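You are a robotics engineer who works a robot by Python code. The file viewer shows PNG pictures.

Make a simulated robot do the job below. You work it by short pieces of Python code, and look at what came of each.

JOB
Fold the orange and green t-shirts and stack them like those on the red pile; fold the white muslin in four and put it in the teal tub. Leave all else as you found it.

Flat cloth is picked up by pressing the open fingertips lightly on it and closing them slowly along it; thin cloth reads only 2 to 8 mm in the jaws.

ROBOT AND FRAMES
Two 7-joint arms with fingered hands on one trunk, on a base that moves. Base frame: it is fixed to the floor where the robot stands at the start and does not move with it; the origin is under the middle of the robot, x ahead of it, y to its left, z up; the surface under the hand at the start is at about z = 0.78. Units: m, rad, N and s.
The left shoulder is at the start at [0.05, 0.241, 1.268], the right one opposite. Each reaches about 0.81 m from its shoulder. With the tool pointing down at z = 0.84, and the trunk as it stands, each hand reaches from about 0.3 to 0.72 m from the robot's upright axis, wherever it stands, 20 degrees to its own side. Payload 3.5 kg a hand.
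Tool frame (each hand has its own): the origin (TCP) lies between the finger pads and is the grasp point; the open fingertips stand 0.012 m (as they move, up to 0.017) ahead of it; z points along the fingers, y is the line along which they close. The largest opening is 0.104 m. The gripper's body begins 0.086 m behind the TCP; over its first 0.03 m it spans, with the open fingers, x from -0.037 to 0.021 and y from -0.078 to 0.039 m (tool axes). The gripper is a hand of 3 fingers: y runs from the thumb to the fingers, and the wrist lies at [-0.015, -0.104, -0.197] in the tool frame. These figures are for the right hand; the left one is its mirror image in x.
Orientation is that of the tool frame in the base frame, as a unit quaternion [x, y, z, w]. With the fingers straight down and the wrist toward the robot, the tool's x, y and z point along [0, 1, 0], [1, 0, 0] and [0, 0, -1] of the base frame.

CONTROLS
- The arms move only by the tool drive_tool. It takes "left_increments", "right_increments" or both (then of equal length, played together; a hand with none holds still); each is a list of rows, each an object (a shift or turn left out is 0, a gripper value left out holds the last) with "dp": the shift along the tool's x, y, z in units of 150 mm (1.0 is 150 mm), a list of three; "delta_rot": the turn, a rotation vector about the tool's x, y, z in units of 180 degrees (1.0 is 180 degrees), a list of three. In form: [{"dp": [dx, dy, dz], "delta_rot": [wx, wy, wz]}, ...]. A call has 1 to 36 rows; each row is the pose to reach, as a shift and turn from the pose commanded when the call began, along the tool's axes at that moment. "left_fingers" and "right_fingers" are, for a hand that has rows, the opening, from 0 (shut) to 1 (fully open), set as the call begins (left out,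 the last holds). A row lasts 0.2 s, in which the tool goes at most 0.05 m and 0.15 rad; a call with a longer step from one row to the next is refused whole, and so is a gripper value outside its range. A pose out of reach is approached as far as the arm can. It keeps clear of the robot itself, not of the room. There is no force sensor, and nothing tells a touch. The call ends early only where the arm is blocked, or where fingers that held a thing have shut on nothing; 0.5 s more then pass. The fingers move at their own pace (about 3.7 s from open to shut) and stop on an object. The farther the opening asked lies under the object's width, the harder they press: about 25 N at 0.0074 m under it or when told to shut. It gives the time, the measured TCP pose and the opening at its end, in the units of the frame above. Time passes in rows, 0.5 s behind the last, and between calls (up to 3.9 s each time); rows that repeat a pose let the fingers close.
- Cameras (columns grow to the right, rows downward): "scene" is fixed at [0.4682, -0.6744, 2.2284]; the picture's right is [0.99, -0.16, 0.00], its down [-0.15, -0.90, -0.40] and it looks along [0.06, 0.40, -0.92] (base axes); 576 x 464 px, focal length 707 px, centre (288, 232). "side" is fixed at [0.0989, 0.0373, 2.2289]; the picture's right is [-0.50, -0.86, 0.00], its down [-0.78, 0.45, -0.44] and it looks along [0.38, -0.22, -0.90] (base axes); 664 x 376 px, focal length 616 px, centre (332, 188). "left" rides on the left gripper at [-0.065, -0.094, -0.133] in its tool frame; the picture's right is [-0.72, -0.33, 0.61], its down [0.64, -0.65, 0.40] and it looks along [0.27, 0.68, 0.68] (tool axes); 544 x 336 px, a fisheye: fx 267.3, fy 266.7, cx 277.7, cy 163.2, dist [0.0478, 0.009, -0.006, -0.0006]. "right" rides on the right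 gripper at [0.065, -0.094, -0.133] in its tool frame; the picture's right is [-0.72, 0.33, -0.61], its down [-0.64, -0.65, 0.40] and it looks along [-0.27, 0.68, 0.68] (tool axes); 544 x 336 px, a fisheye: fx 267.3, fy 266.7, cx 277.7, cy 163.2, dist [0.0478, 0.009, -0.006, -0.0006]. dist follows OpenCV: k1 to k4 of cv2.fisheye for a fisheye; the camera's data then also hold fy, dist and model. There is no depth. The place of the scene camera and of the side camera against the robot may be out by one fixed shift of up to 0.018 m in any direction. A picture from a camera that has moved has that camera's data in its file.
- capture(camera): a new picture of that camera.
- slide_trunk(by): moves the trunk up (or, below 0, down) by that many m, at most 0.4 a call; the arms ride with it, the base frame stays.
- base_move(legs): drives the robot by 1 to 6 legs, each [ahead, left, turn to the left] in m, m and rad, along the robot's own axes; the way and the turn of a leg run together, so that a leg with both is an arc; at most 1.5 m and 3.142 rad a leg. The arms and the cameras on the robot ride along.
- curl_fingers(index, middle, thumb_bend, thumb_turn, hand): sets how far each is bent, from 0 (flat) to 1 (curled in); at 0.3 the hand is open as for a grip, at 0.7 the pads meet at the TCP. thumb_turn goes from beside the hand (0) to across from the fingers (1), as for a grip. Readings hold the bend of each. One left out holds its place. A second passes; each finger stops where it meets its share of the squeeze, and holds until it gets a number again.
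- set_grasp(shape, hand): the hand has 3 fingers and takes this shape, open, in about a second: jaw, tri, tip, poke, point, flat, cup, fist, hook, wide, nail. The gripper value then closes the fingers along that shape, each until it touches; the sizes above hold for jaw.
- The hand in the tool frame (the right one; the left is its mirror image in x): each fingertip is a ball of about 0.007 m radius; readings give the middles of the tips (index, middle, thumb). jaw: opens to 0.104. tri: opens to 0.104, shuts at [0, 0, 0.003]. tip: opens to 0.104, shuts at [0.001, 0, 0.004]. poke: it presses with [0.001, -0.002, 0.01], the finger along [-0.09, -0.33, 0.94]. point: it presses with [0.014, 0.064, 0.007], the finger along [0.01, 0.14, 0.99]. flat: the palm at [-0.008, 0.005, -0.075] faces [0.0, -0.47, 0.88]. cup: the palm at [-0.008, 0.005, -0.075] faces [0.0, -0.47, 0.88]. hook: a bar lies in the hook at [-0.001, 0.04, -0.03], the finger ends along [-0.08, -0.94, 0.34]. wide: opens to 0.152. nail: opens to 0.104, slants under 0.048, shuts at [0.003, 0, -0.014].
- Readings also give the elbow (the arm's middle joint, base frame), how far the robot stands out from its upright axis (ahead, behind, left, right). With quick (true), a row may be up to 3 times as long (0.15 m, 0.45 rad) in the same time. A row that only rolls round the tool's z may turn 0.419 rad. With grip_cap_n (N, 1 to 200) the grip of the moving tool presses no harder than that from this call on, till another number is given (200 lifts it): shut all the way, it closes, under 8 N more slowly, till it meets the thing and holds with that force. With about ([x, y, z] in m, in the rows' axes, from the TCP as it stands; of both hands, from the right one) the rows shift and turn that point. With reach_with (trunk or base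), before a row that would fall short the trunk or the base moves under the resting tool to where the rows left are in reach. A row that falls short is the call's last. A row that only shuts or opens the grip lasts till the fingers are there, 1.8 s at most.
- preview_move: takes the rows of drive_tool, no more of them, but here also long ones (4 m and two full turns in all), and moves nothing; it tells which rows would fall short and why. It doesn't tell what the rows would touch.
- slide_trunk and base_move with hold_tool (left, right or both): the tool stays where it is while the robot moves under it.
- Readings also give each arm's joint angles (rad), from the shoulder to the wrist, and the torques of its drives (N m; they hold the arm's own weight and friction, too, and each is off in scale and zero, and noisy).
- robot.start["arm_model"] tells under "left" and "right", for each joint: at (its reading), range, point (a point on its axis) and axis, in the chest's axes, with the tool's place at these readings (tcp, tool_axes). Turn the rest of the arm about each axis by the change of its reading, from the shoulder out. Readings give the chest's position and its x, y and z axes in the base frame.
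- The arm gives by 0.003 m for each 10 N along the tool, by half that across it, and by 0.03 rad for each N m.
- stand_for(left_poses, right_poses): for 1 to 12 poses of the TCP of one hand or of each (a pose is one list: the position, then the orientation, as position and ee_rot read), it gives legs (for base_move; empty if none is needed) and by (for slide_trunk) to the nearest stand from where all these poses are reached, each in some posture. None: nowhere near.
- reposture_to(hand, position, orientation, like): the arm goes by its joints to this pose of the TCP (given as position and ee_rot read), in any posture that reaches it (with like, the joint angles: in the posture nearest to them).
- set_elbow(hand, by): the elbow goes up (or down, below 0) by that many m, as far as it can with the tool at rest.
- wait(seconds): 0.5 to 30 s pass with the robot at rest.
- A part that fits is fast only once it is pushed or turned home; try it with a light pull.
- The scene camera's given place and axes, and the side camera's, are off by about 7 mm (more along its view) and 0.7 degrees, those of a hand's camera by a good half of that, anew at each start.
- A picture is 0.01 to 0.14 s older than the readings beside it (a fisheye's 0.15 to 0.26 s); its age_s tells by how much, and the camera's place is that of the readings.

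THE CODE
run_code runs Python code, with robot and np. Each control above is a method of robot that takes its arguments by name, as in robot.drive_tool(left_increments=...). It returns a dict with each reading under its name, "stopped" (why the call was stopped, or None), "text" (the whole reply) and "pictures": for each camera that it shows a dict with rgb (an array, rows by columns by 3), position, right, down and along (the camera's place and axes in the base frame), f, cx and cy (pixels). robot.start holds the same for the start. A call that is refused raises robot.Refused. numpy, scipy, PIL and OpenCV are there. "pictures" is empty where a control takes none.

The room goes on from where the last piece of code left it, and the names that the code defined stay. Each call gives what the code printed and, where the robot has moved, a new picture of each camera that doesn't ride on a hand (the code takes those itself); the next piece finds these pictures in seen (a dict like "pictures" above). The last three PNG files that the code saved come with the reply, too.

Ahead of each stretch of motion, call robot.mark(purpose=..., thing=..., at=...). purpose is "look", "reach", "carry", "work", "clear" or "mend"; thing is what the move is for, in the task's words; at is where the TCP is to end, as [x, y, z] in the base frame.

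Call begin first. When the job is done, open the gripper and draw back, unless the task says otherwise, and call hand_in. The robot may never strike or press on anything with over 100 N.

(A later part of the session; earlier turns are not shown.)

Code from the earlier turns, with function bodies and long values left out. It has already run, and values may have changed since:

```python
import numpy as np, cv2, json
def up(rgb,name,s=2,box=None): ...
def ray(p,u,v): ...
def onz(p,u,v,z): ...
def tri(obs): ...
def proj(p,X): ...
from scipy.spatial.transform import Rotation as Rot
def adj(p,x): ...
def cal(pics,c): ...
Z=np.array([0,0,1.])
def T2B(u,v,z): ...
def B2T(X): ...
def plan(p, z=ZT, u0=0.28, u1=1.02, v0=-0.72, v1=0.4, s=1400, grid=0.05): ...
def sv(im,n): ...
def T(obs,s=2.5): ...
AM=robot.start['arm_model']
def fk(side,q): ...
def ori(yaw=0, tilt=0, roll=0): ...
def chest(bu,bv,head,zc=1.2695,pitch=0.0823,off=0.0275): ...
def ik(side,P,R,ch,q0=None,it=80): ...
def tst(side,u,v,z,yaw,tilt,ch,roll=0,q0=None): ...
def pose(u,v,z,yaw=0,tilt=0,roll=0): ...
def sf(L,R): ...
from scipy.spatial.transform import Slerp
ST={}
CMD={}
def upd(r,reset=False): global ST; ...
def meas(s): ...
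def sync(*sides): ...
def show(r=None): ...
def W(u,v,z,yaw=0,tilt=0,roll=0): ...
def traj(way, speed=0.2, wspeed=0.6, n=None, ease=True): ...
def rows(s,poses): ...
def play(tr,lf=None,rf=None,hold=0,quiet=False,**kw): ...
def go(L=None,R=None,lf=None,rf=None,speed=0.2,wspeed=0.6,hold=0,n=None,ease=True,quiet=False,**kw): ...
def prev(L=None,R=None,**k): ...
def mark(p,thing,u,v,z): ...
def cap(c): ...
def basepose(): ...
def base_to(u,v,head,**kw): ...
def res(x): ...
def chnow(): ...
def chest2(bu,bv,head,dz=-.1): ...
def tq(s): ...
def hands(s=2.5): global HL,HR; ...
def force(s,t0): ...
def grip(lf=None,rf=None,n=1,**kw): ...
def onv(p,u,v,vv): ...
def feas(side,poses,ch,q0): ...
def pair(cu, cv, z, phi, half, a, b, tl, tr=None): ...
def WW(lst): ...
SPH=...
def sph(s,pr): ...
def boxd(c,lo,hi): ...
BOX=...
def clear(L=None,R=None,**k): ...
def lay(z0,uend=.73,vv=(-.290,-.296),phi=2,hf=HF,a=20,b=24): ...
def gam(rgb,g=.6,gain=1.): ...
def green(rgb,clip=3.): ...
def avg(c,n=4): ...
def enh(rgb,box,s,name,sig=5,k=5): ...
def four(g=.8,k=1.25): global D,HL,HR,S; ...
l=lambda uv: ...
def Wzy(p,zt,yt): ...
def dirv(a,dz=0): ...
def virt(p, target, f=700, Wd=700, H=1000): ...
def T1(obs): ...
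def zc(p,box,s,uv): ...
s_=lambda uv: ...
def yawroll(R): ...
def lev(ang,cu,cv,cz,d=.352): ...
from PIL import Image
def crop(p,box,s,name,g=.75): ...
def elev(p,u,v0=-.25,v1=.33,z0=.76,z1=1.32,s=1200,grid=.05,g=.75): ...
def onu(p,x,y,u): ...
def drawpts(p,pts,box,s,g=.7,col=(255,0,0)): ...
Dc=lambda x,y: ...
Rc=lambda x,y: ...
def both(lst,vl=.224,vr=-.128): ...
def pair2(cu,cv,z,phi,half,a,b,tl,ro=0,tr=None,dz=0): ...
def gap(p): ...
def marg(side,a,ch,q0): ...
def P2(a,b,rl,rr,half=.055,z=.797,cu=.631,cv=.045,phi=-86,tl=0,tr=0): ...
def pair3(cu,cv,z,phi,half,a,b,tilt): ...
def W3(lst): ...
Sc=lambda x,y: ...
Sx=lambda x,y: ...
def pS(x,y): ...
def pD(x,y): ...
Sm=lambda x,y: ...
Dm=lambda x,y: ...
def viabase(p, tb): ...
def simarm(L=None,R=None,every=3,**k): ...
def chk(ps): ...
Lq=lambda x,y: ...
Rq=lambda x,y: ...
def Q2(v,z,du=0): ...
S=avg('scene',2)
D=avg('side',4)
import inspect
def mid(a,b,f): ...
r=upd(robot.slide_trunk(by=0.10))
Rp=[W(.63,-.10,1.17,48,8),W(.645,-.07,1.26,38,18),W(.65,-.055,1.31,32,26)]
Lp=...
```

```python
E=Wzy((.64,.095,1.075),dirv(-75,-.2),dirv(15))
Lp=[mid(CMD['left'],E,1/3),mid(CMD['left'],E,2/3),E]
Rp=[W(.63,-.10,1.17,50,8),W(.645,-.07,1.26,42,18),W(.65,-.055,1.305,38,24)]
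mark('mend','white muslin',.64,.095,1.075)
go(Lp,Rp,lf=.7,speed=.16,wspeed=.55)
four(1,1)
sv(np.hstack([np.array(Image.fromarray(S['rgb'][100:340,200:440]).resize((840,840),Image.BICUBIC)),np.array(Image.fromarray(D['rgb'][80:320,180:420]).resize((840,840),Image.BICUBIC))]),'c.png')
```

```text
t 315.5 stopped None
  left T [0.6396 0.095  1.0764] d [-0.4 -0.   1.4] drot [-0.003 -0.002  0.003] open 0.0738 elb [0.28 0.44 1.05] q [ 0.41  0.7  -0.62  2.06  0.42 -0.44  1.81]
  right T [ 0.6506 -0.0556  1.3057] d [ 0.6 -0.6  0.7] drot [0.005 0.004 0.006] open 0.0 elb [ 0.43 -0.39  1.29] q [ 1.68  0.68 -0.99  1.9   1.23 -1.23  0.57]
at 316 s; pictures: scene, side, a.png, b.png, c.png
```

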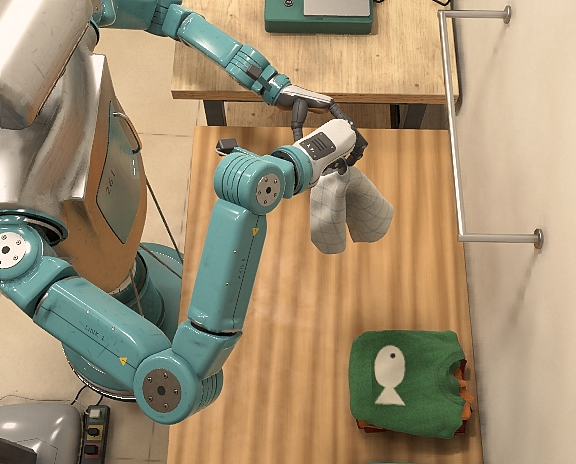

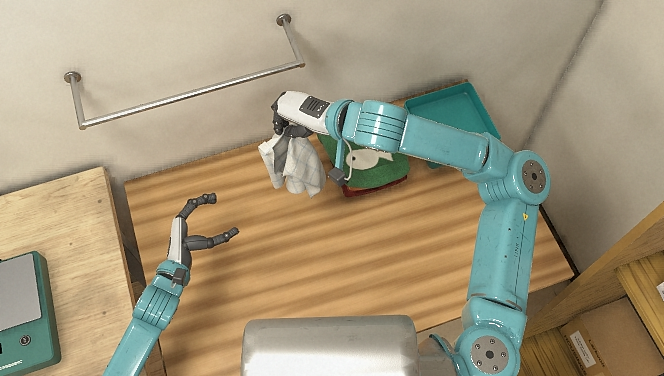

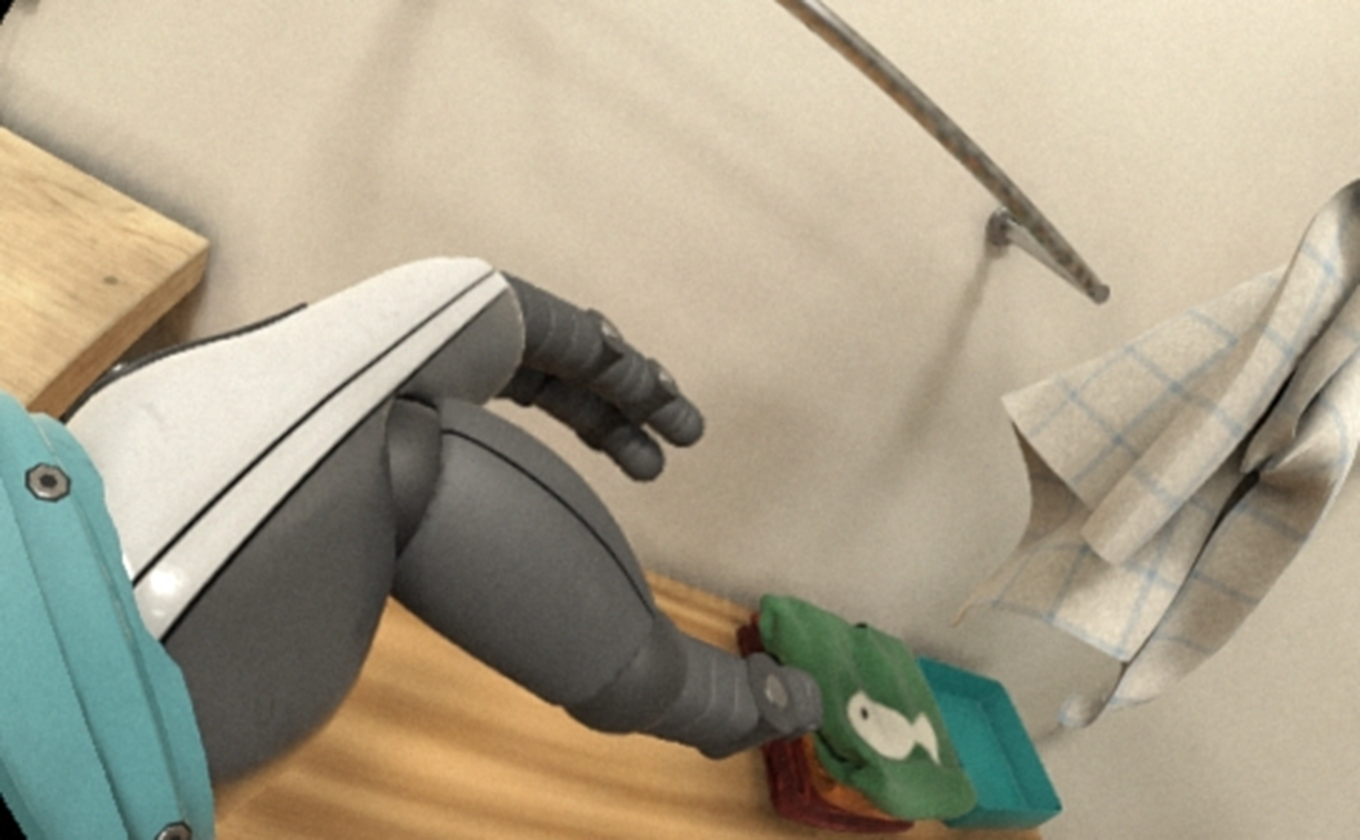

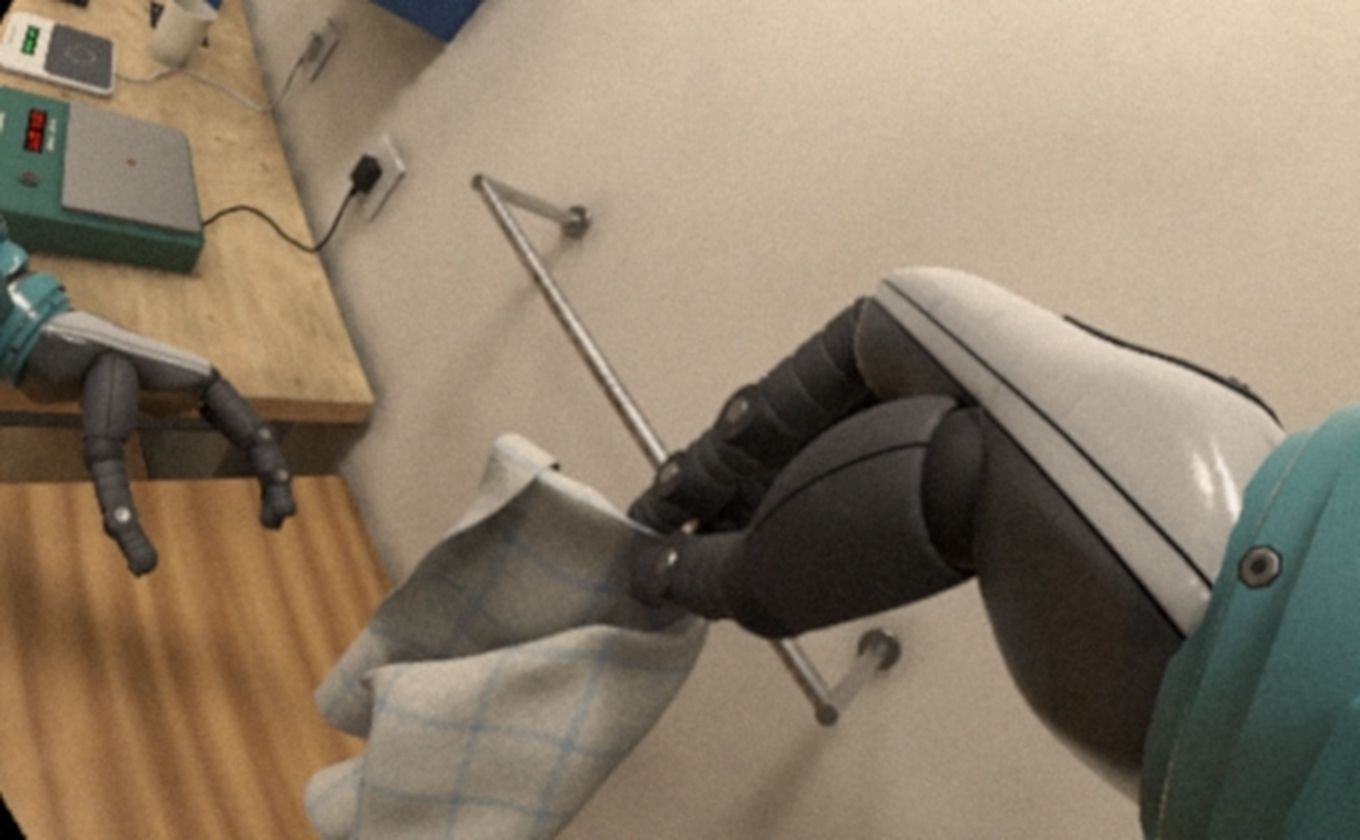

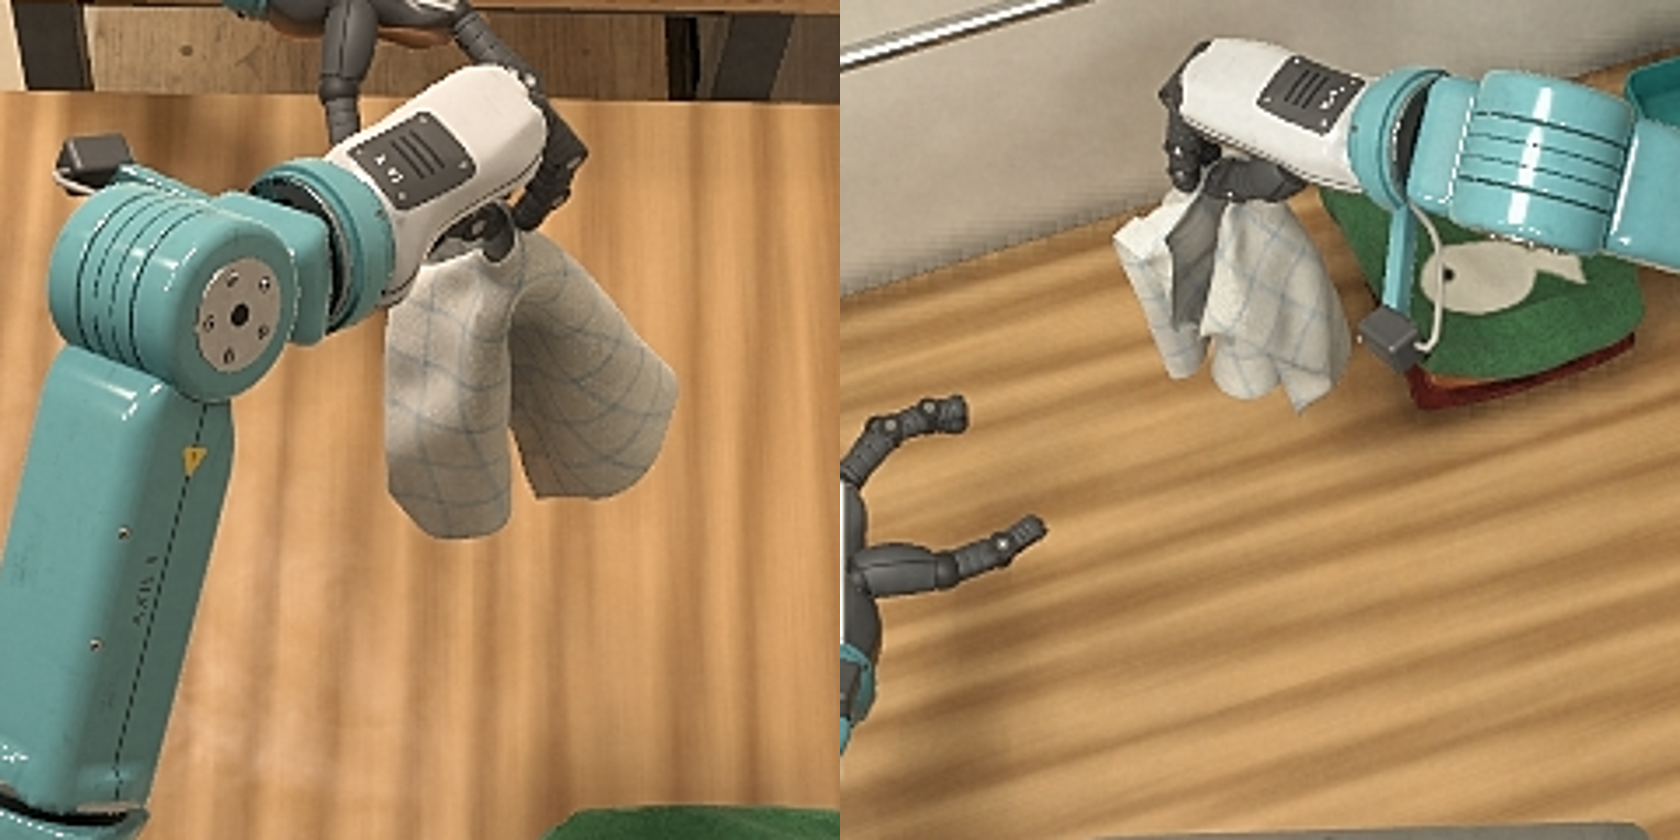

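```python
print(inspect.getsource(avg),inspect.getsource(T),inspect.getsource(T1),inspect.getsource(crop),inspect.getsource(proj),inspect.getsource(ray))
def look(p,target,fov=.5,n=900,g=1.,upv=Z):
    # upright pinhole view of picture p toward a table-frame point
    c=np.array(p['position']);f=T2B(*target)-c;f/=np.linalg.norm(f);r=np.cross(f,upv);r/=np.linalg.norm(r);d=np.cross(f,r)
    a=(np.arange(n)+.5-n/2)/n*2*fov;A,B=np.meshgrid(a,a)
    X=c+f+A[...,None]*r+B[...,None]*d
    q=proj(p,X.reshape(-1,3)).reshape(n,n,2).astype(np.float32)
    im=cv2.remap(np.ascontiguousarray(gam(p['rgb'],g,1)),q[...,0],q[...,1],cv2.INTER_CUBIC)
    return im,(lambda x,y:(p,float(q[int(y),int(x),0]),float(q[int(y),int(x),1])))
HL=avg('left',8);HR=avg('right',6);S=avg('scene',4);D=avg('side',4)
im,fL=look(HL,(.65,-.055,1.15),.45,1100,1.5);sv(im,'a.png')
i1,fS=look(S,(.65,-.055,1.17),.13,800,1.0);i2,fD=look(D,(.65,-.055,1.17),.12,800,1.0);sv(np.hstack([i1,i2]),'b.png')
im,fR=look(HR,(.65,-.055,1.2),.6,900,1.0);sv(im,'c.png')
```

```text
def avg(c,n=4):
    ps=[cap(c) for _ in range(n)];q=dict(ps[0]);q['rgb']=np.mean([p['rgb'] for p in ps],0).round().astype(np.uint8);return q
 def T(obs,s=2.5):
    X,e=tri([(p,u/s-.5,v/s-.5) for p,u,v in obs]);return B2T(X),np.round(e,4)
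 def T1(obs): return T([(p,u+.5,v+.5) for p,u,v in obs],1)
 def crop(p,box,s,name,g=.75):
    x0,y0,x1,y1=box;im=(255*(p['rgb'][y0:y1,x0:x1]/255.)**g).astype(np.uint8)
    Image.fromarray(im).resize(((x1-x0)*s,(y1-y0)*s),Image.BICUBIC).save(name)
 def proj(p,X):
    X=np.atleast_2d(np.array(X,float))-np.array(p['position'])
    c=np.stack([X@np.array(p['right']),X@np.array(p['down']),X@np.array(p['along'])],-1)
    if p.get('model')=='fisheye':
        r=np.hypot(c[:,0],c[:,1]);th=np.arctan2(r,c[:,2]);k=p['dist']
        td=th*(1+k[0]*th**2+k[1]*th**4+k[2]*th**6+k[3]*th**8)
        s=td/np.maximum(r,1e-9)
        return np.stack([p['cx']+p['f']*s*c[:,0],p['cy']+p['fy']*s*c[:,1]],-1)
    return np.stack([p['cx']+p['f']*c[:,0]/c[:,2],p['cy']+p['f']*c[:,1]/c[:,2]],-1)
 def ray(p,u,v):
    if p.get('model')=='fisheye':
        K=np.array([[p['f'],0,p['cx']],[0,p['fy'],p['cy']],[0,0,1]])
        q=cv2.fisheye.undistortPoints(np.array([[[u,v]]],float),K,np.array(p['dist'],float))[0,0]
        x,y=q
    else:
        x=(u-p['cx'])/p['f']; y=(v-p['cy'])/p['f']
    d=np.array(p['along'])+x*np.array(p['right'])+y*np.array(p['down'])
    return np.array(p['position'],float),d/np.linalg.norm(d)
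at 323 s; pictures: a.png, b.png, c.png
```

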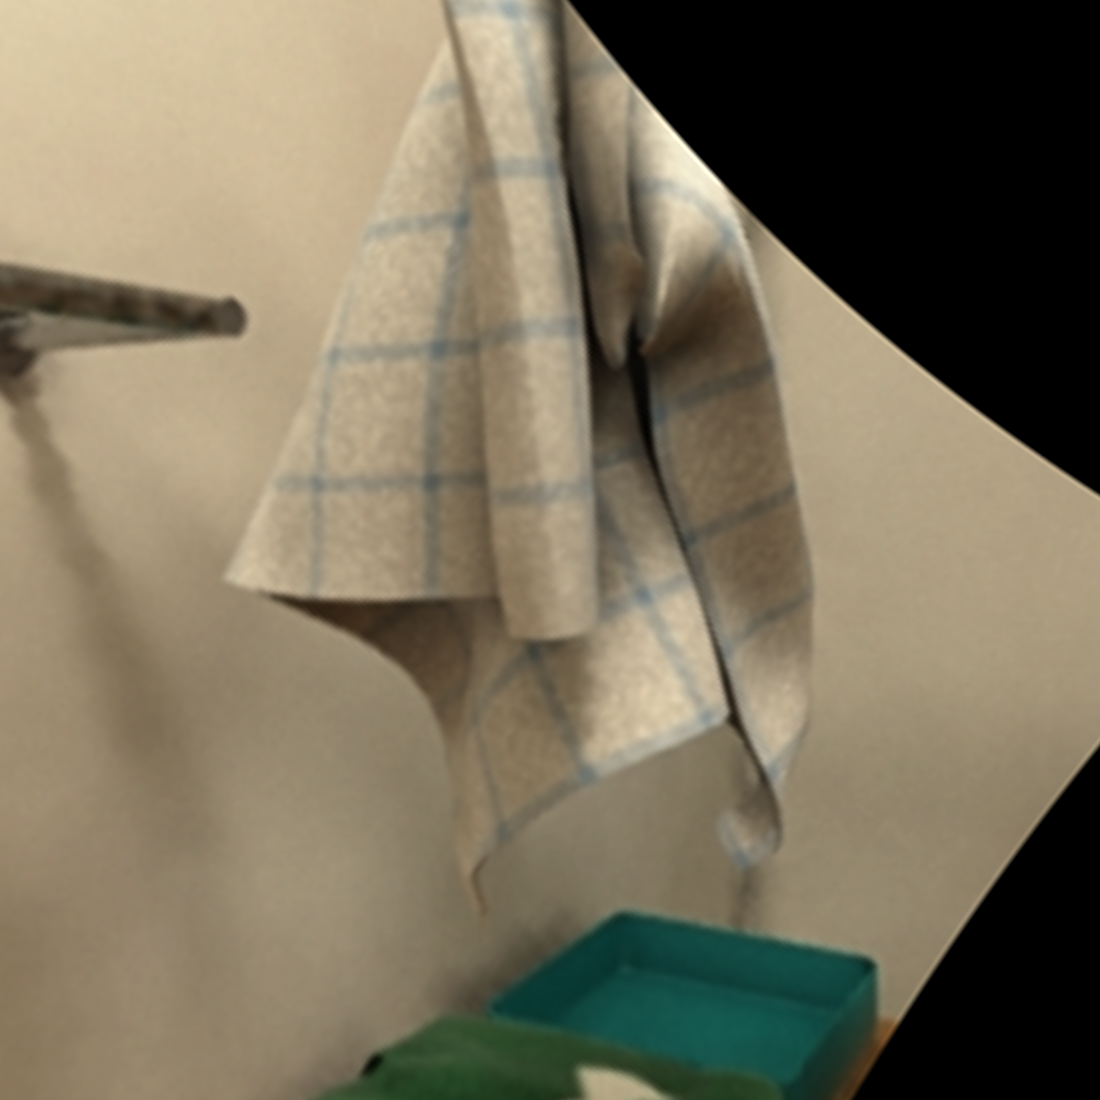

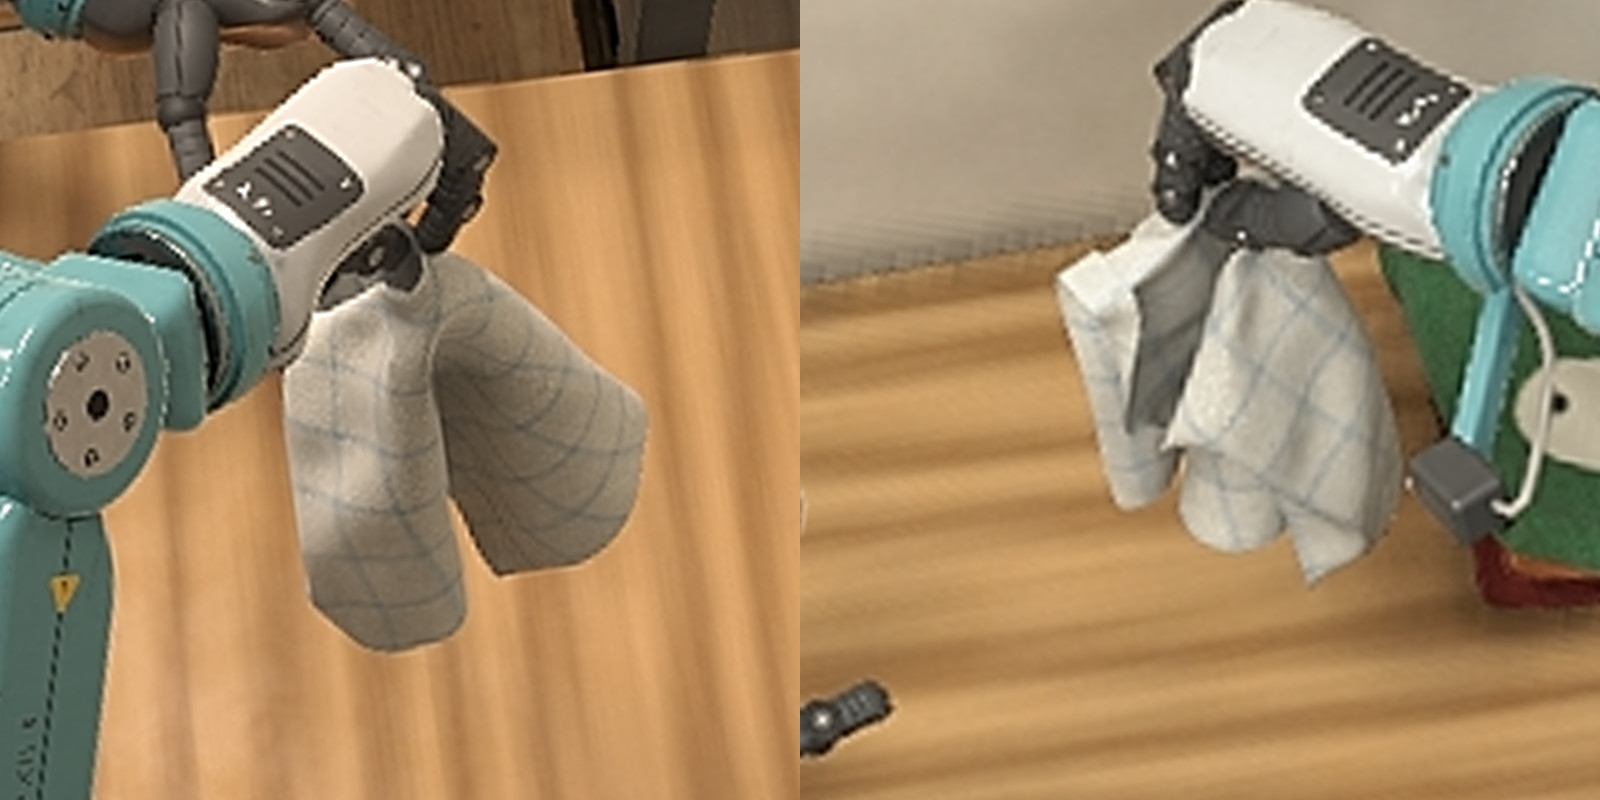

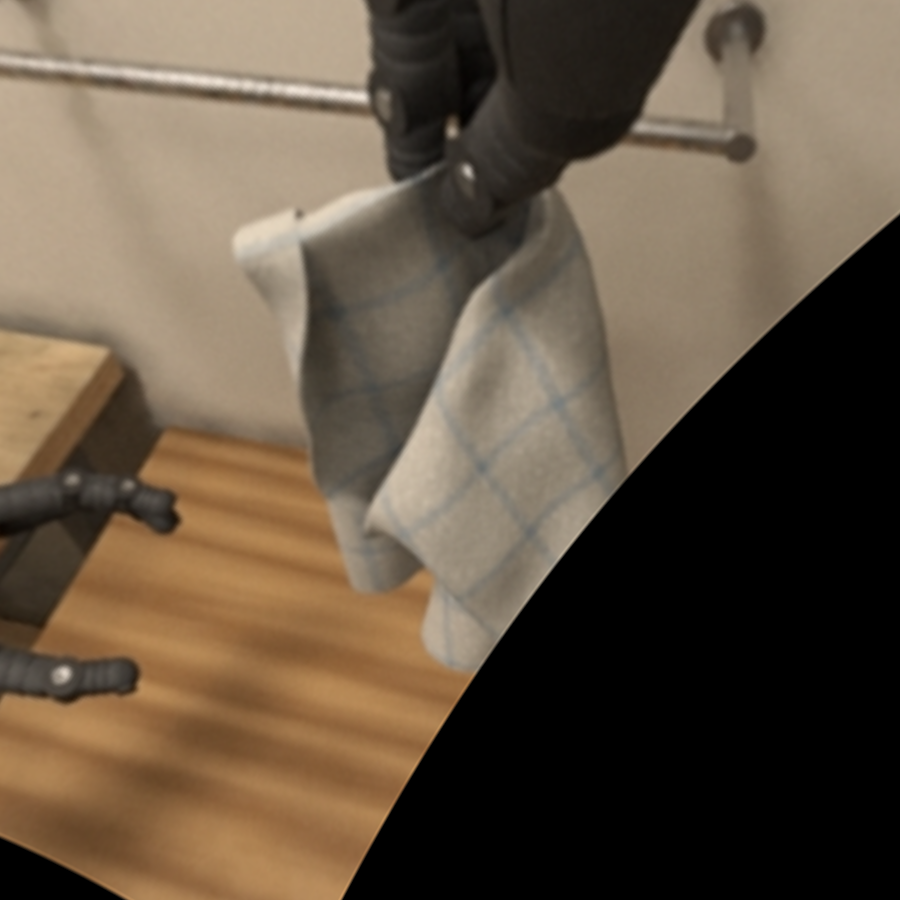

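```python
def lookp(p,target,fov,n,X):
    c=np.array(p['position']);f=T2B(*target)-c;f/=np.linalg.norm(f);r=np.cross(f,Z);r/=np.linalg.norm(r);d=np.cross(f,r)
    Y=np.atleast_2d(X)-c;return np.stack([(Y@r)/(Y@f),(Y@d)/(Y@f)],1)/(2*fov)*n+n/2
def epi(im,p,target,fov,obs,col,ds):
    o,d=ray(*obs);n=im.shape[0]
    X=o+np.array(ds)[:,None]*d
    for q,dd in zip(lookp(p,target,fov,n,X),ds):
        cv2.circle(im,(int(q[0]),int(q[1])),2,col,-1);cv2.putText(im,'%d'%round(dd*100),(int(q[0])+4,int(q[1])),0,.4,col,1,cv2.LINE_AA)
    return B2T(X)
ds=np.arange(.26,.42,.02)
i1,fS=look(S,(.65,-.055,1.17),.13,800,1.0);i2,fD=look(D,(.65,-.055,1.17),.12,800,1.0)
for xy,col in [((482,915),(255,0,0)),((748,862),(0,0,255)),((227,578),(0,150,0)),((730,718),(200,0,200))]:
    print(xy,epi(i1,S,(.65,-.055,1.17),.13,fL(*xy),col,ds).round(3).tolist());epi(i2,D,(.65,-.055,1.17),.12,fL(*xy),col,ds)
sv(np.hstack([i1,i2]),'b.png')
```

```text
(482, 915) [[0.648, -0.023, 1.077], [0.658, -0.039, 1.07], [0.668, -0.054, 1.063], [0.678, -0.07, 1.056], [0.688, -0.086, 1.049], [0.698, -0.102, 1.042], [0.708, -0.118, 1.035], [0.718, -0.133, 1.028]]
(748, 862) [[0.601, -0.05, 1.088], [0.607, -0.068, 1.082], [0.614, -0.086, 1.076], [0.62, -0.104, 1.07], [0.627, -0.121, 1.063], [0.633, -0.139, 1.057], [0.639, -0.157, 1.051], [0.646, -0.175, 1.045]]
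(227, 578) [[0.697, -0.003, 1.146], [0.711, -0.018, 1.144], [0.725, -0.032, 1.142], [0.739, -0.046, 1.14], [0.753, -0.061, 1.139], [0.766, -0.075, 1.137], [0.78, -0.089, 1.135], [0.794, -0.104, 1.133]]
(730, 718) [[0.607, -0.055, 1.116], [0.614, -0.074, 1.112], [0.621, -0.092, 1.108], [0.628, -0.11, 1.104], [0.635, -0.129, 1.1], [0.642, -0.147, 1.096], [0.649, -0.165, 1.092], [0.656, -0.184, 1.088]]
at 323 s; pictures: b.png
```

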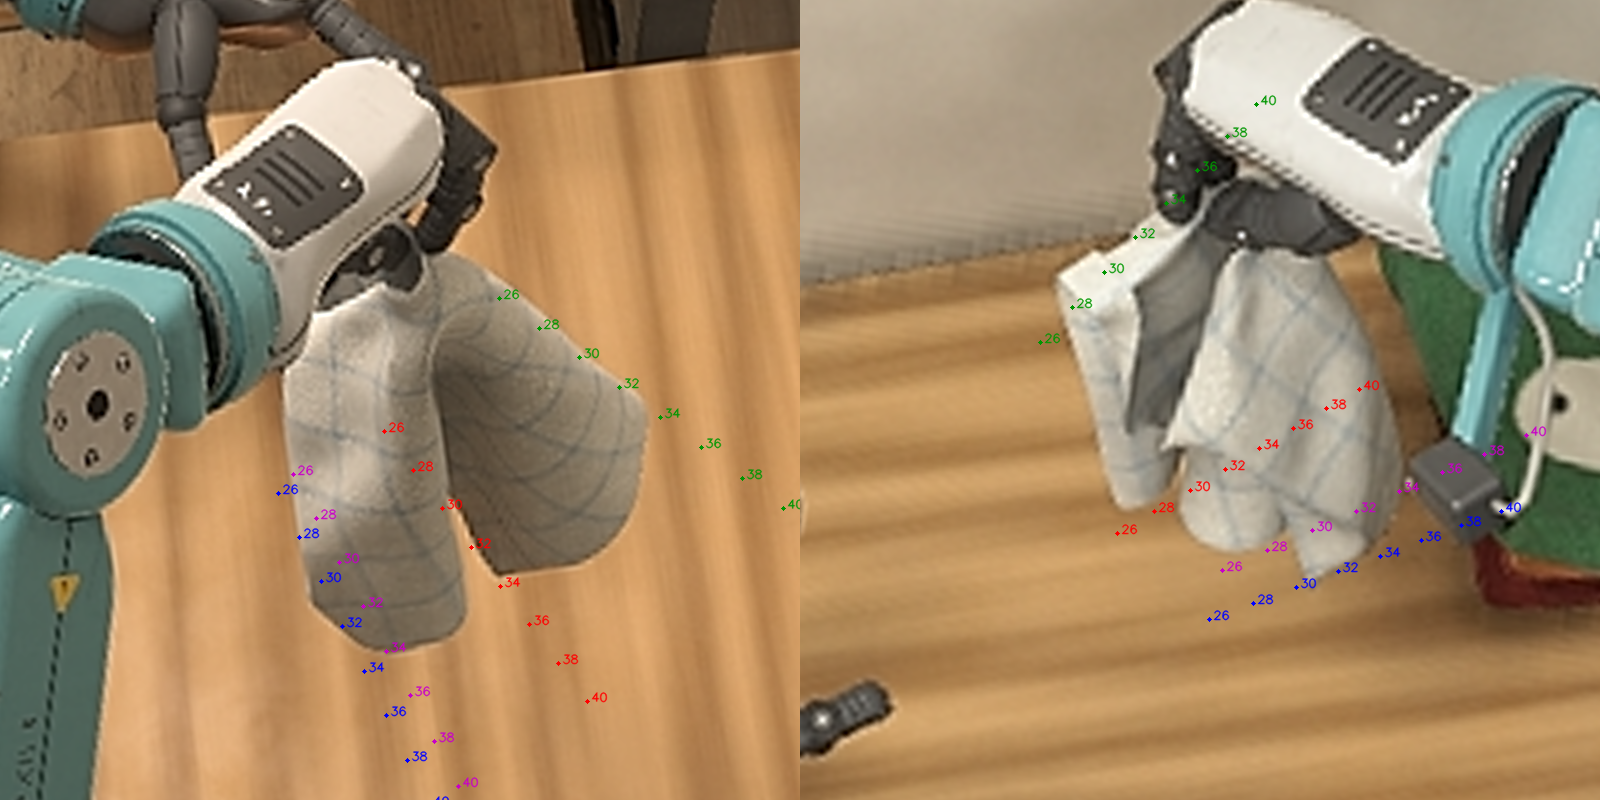

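```python
A0=np.array([.688,-.083,1.069]);az=-68
def SL(p,az=az,dz=0.): return Wzy(p,dirv(az,dz),dirv(az+90))
Lp=[SL((.652,.02,1.066),-71,-.08),SL(A0-.04*dirv(az)+[0,0,-.003])]
simarm(Lp,None,every=3);clear(Lp,None);prev(Lp)
mark('mend','white muslin',*A0)
go(Lp,None,lf=.45,speed=.12)
HL=avg('left',6);S=avg('scene',3);D=avg('side',3)
im,fL=look(HL,(.68,-.075,1.09),.5,1000,1.3);sv(im,'a.png')
i1,fS=look(S,(.66,-.055,1.1),.1,800,1.0);i2,fD=look(D,(.66,-.055,1.1),.1,800,1.0);sv(np.hstack([i1,i2]),'b.png')
```

```text
left 0.0 [ 0.3   0.22 -0.55  1.91  0.17 -0.44  1.67] elb [0.27 0.31 0.98] wr [0.49 0.16 1.06]
left 0.0 [ 0.3  -0.01 -0.54  1.74  0.02 -0.36  1.66] elb [0.27 0.24 0.98] wr [0.5  0.1  1.05]
5 {}
5 rows: every row is in reach
left fingertips at the last pose, as now bent (base frame): [[0.698, -0.162, 1.073], [0.698, -0.162, 1.056], [0.611, -0.179, 1.067]]
t 329.3 stopped None
  left T [ 0.6727 -0.047   1.0677] d [-0.3 -1.1  1.7] drot [-0.001  0.    -0.   ] open 0.0464 elb [0.28 0.25 0.98] q [ 0.32  0.02 -0.58  1.75 -0.06 -0.37  1.78]
  right T [ 0.6505 -0.0554  1.3053] d [ 0.5 -0.4  0.3] drot [0.005 0.004 0.006] open 0.0 elb [ 0.43 -0.39  1.29] q [ 1.68  0.68 -0.99  1.9   1.23 -1.23  0.57]
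at 331 s; pictures: scene, side, a.png, b.png
```

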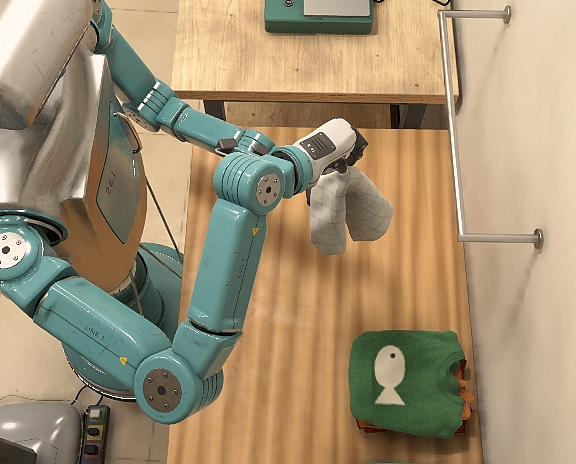

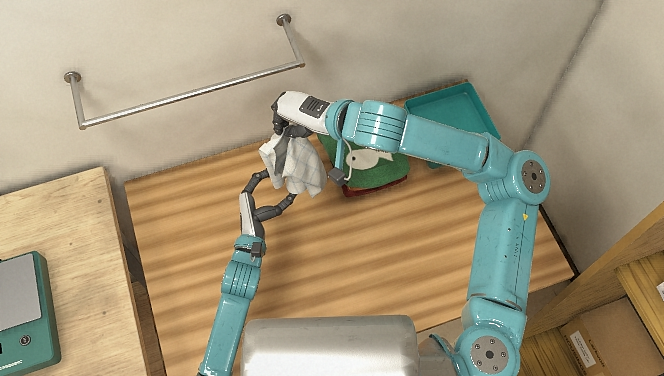

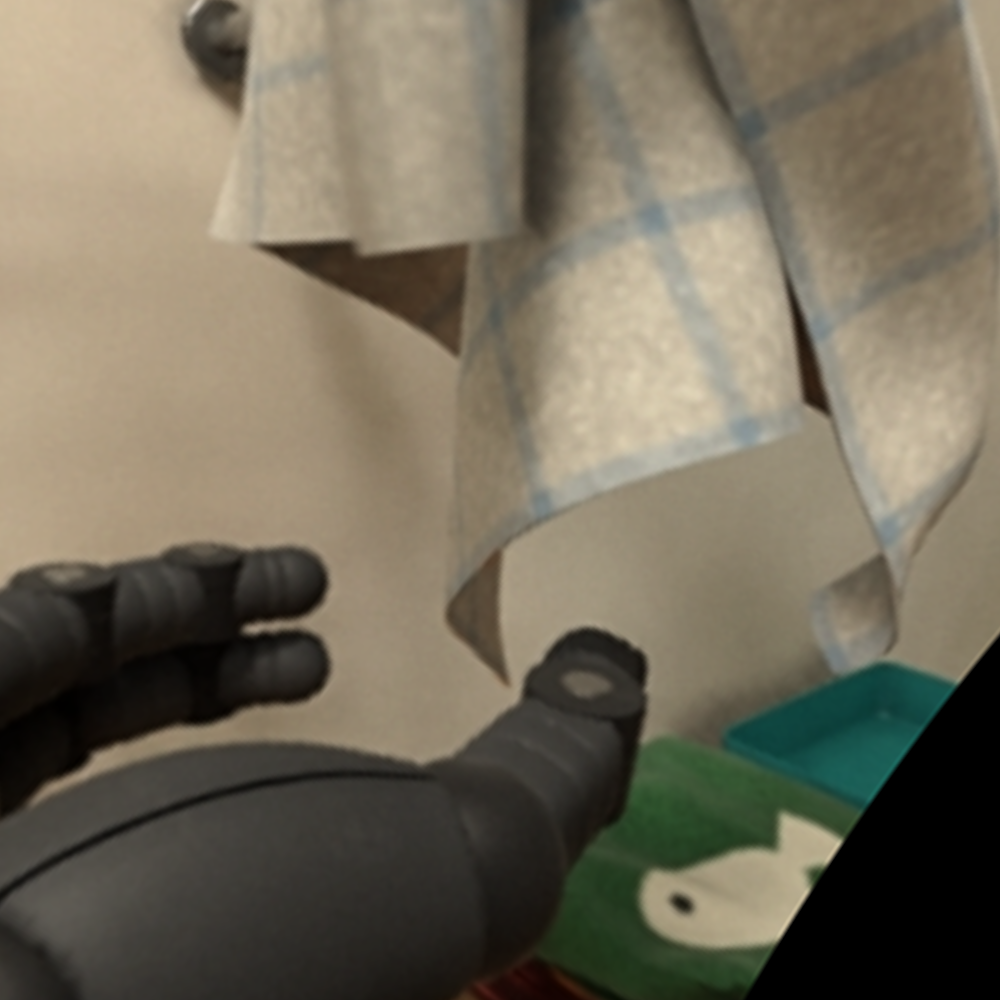

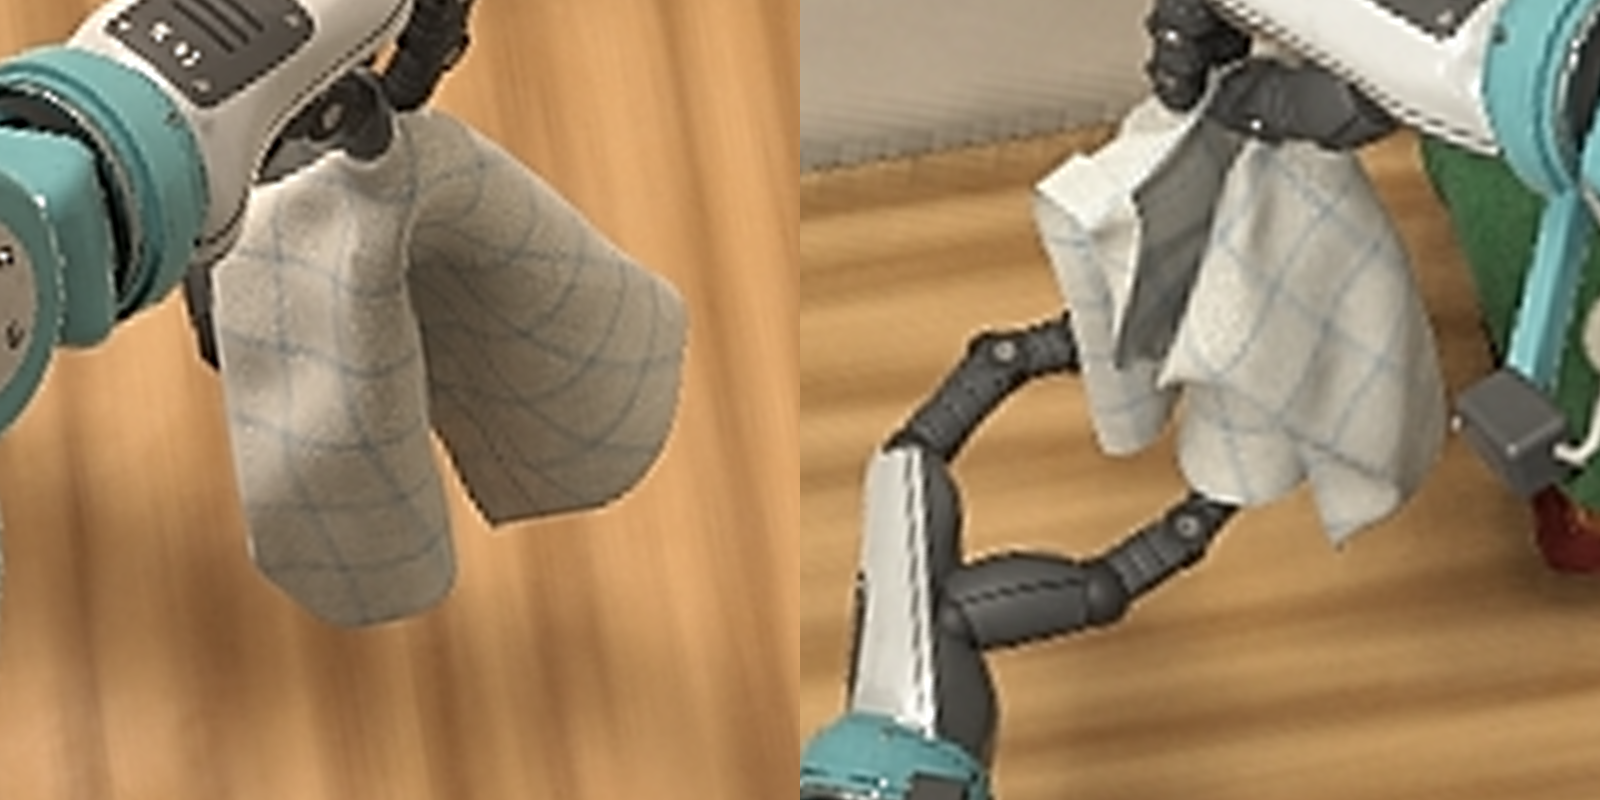

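```python
X,e=T1([fL(508,686),fS(495,527)]);print(X,e)
ds=np.arange(.15,.24,.01)
i1,fS=look(S,(.68,-.075,1.08),.06,900,1.0)
for xy,col in [((508,686),(255,0,0)),((447,612),(0,0,255)),((500,555),(0,150,0)),((541,512),(200,0,200))]:
    print(xy,epi(i1,S,(.68,-.075,1.08),.06,fL(*xy),col,ds).round(3).tolist())
sv(i1,'b.png')
# earlier ray
o=np.array([0.648,-0.023,1.077]);d=np.array([0.718,-0.133,1.028])-o;d/=np.linalg.norm(d)
o2,d2=ray(*fL(508,686));o2=B2T(o2);d2=B2T(d2)
s=np.linalg.lstsq(np.c_[d,-d2],o2-o,rcond=None)[0];print(o+s[0]*d,o2+s[1]*d2,np.degrees(np.arccos(d@d2)))
print(ST['left_fingertips'])
```

```text
[ 0.6862 -0.0809  1.0481] [0.0011 0.0011]
(508, 686) [[0.641, -0.046, 1.074], [0.648, -0.051, 1.07], [0.655, -0.057, 1.065], [0.662, -0.063, 1.061], [0.669, -0.069, 1.057], [0.676, -0.074, 1.053], [0.683, -0.08, 1.049], [0.69, -0.086, 1.045], [0.698, -0.091, 1.041]]
(447, 612) [[0.65, -0.041, 1.084], [0.657, -0.046, 1.08], [0.665, -0.052, 1.077], [0.673, -0.057, 1.073], [0.68, -0.063, 1.07], [0.688, -0.068, 1.066], [0.696, -0.073, 1.063], [0.703, -0.079, 1.06], [0.711, -0.084, 1.056]]
(500, 555) [[0.647, -0.049, 1.092], [0.655, -0.055, 1.089], [0.662, -0.061, 1.086], [0.67, -0.067, 1.083], [0.677, -0.073, 1.08], [0.684, -0.079, 1.077], [0.692, -0.085, 1.074], [0.699, -0.091, 1.071], [0.707, -0.097, 1.068]]
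(541, 512) [[0.645, -0.055, 1.098], [0.652, -0.061, 1.096], [0.659, -0.067, 1.093], [0.666, -0.074, 1.09], [0.674, -0.08, 1.088], [0.681, -0.086, 1.085], [0.688, -0.093, 1.083], [0.696, -0.099, 1.08], [0.703, -0.105, 1.078]]
[ 0.6844 -0.0802  1.0515] [ 0.6832 -0.0798  1.049 ] 17.566366239504287
[[-0.0064, 0.0299, 0.0037], [0.0112, 0.0317, 0.0049], [-0.0003, -0.0313, 0.0024]]
at 331 s; pictures: b.png
```

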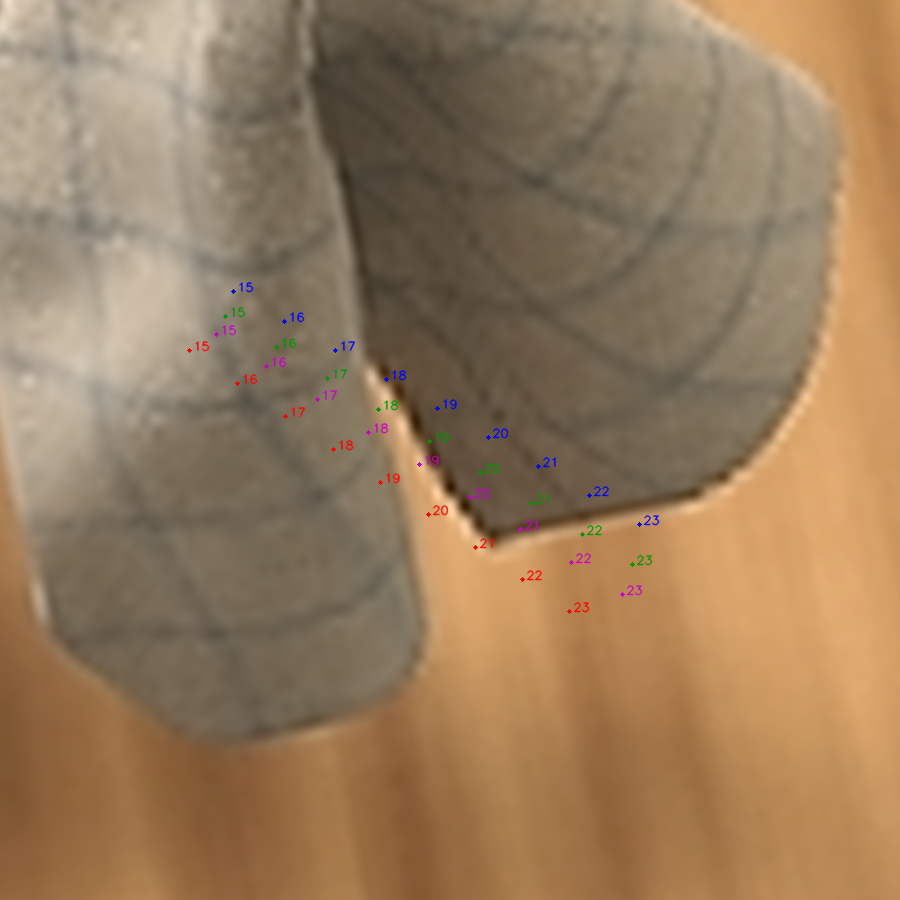

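```python
A1=(.6865,-.077,1.0685)
mark('mend','white muslin',*A1)
go([SL(A1,-65)],None,lf=.36,speed=.06,quiet=True)
grip(lf=0,grip_cap_n=12)
print(ST['left_fingertips'])
HL=avg('left',4);S=avg('scene',2);D=avg('side',2)
im,fL=look(HL,(.68,-.075,1.09),.5,1000,1.3);sv(im,'a.png')
i1,fS=look(S,(.66,-.055,1.1),.1,800,1.0);i2,fD=look(D,(.66,-.055,1.1),.1,800,1.0);sv(np.hstack([i1,i2]),'b.png')
```

```text
t 335.2 stopped None
  left T [ 0.687  -0.0769  1.0695] d [0.5 0.1 1. ] drot [ 0.001  0.    -0.   ] open 0.0 elb [0.28 0.21 0.99] q [ 0.34 -0.11 -0.57  1.64 -0.26 -0.36  1.86]
  right T [ 0.6506 -0.0552  1.3055] d [ 0.6 -0.2  0.5] drot [0.005 0.004 0.006] open 0.0 elb [ 0.43 -0.39  1.29] q [ 1.68  0.68 -0.99  1.9   1.23 -1.23  0.57]
[[-0.0066, 0.0031, 0.0044], [0.0104, -0.0014, 0.0034], [0.0002, -0.0067, 0.0037]]
at 337 s; pictures: scene, side, a.png, b.png
```

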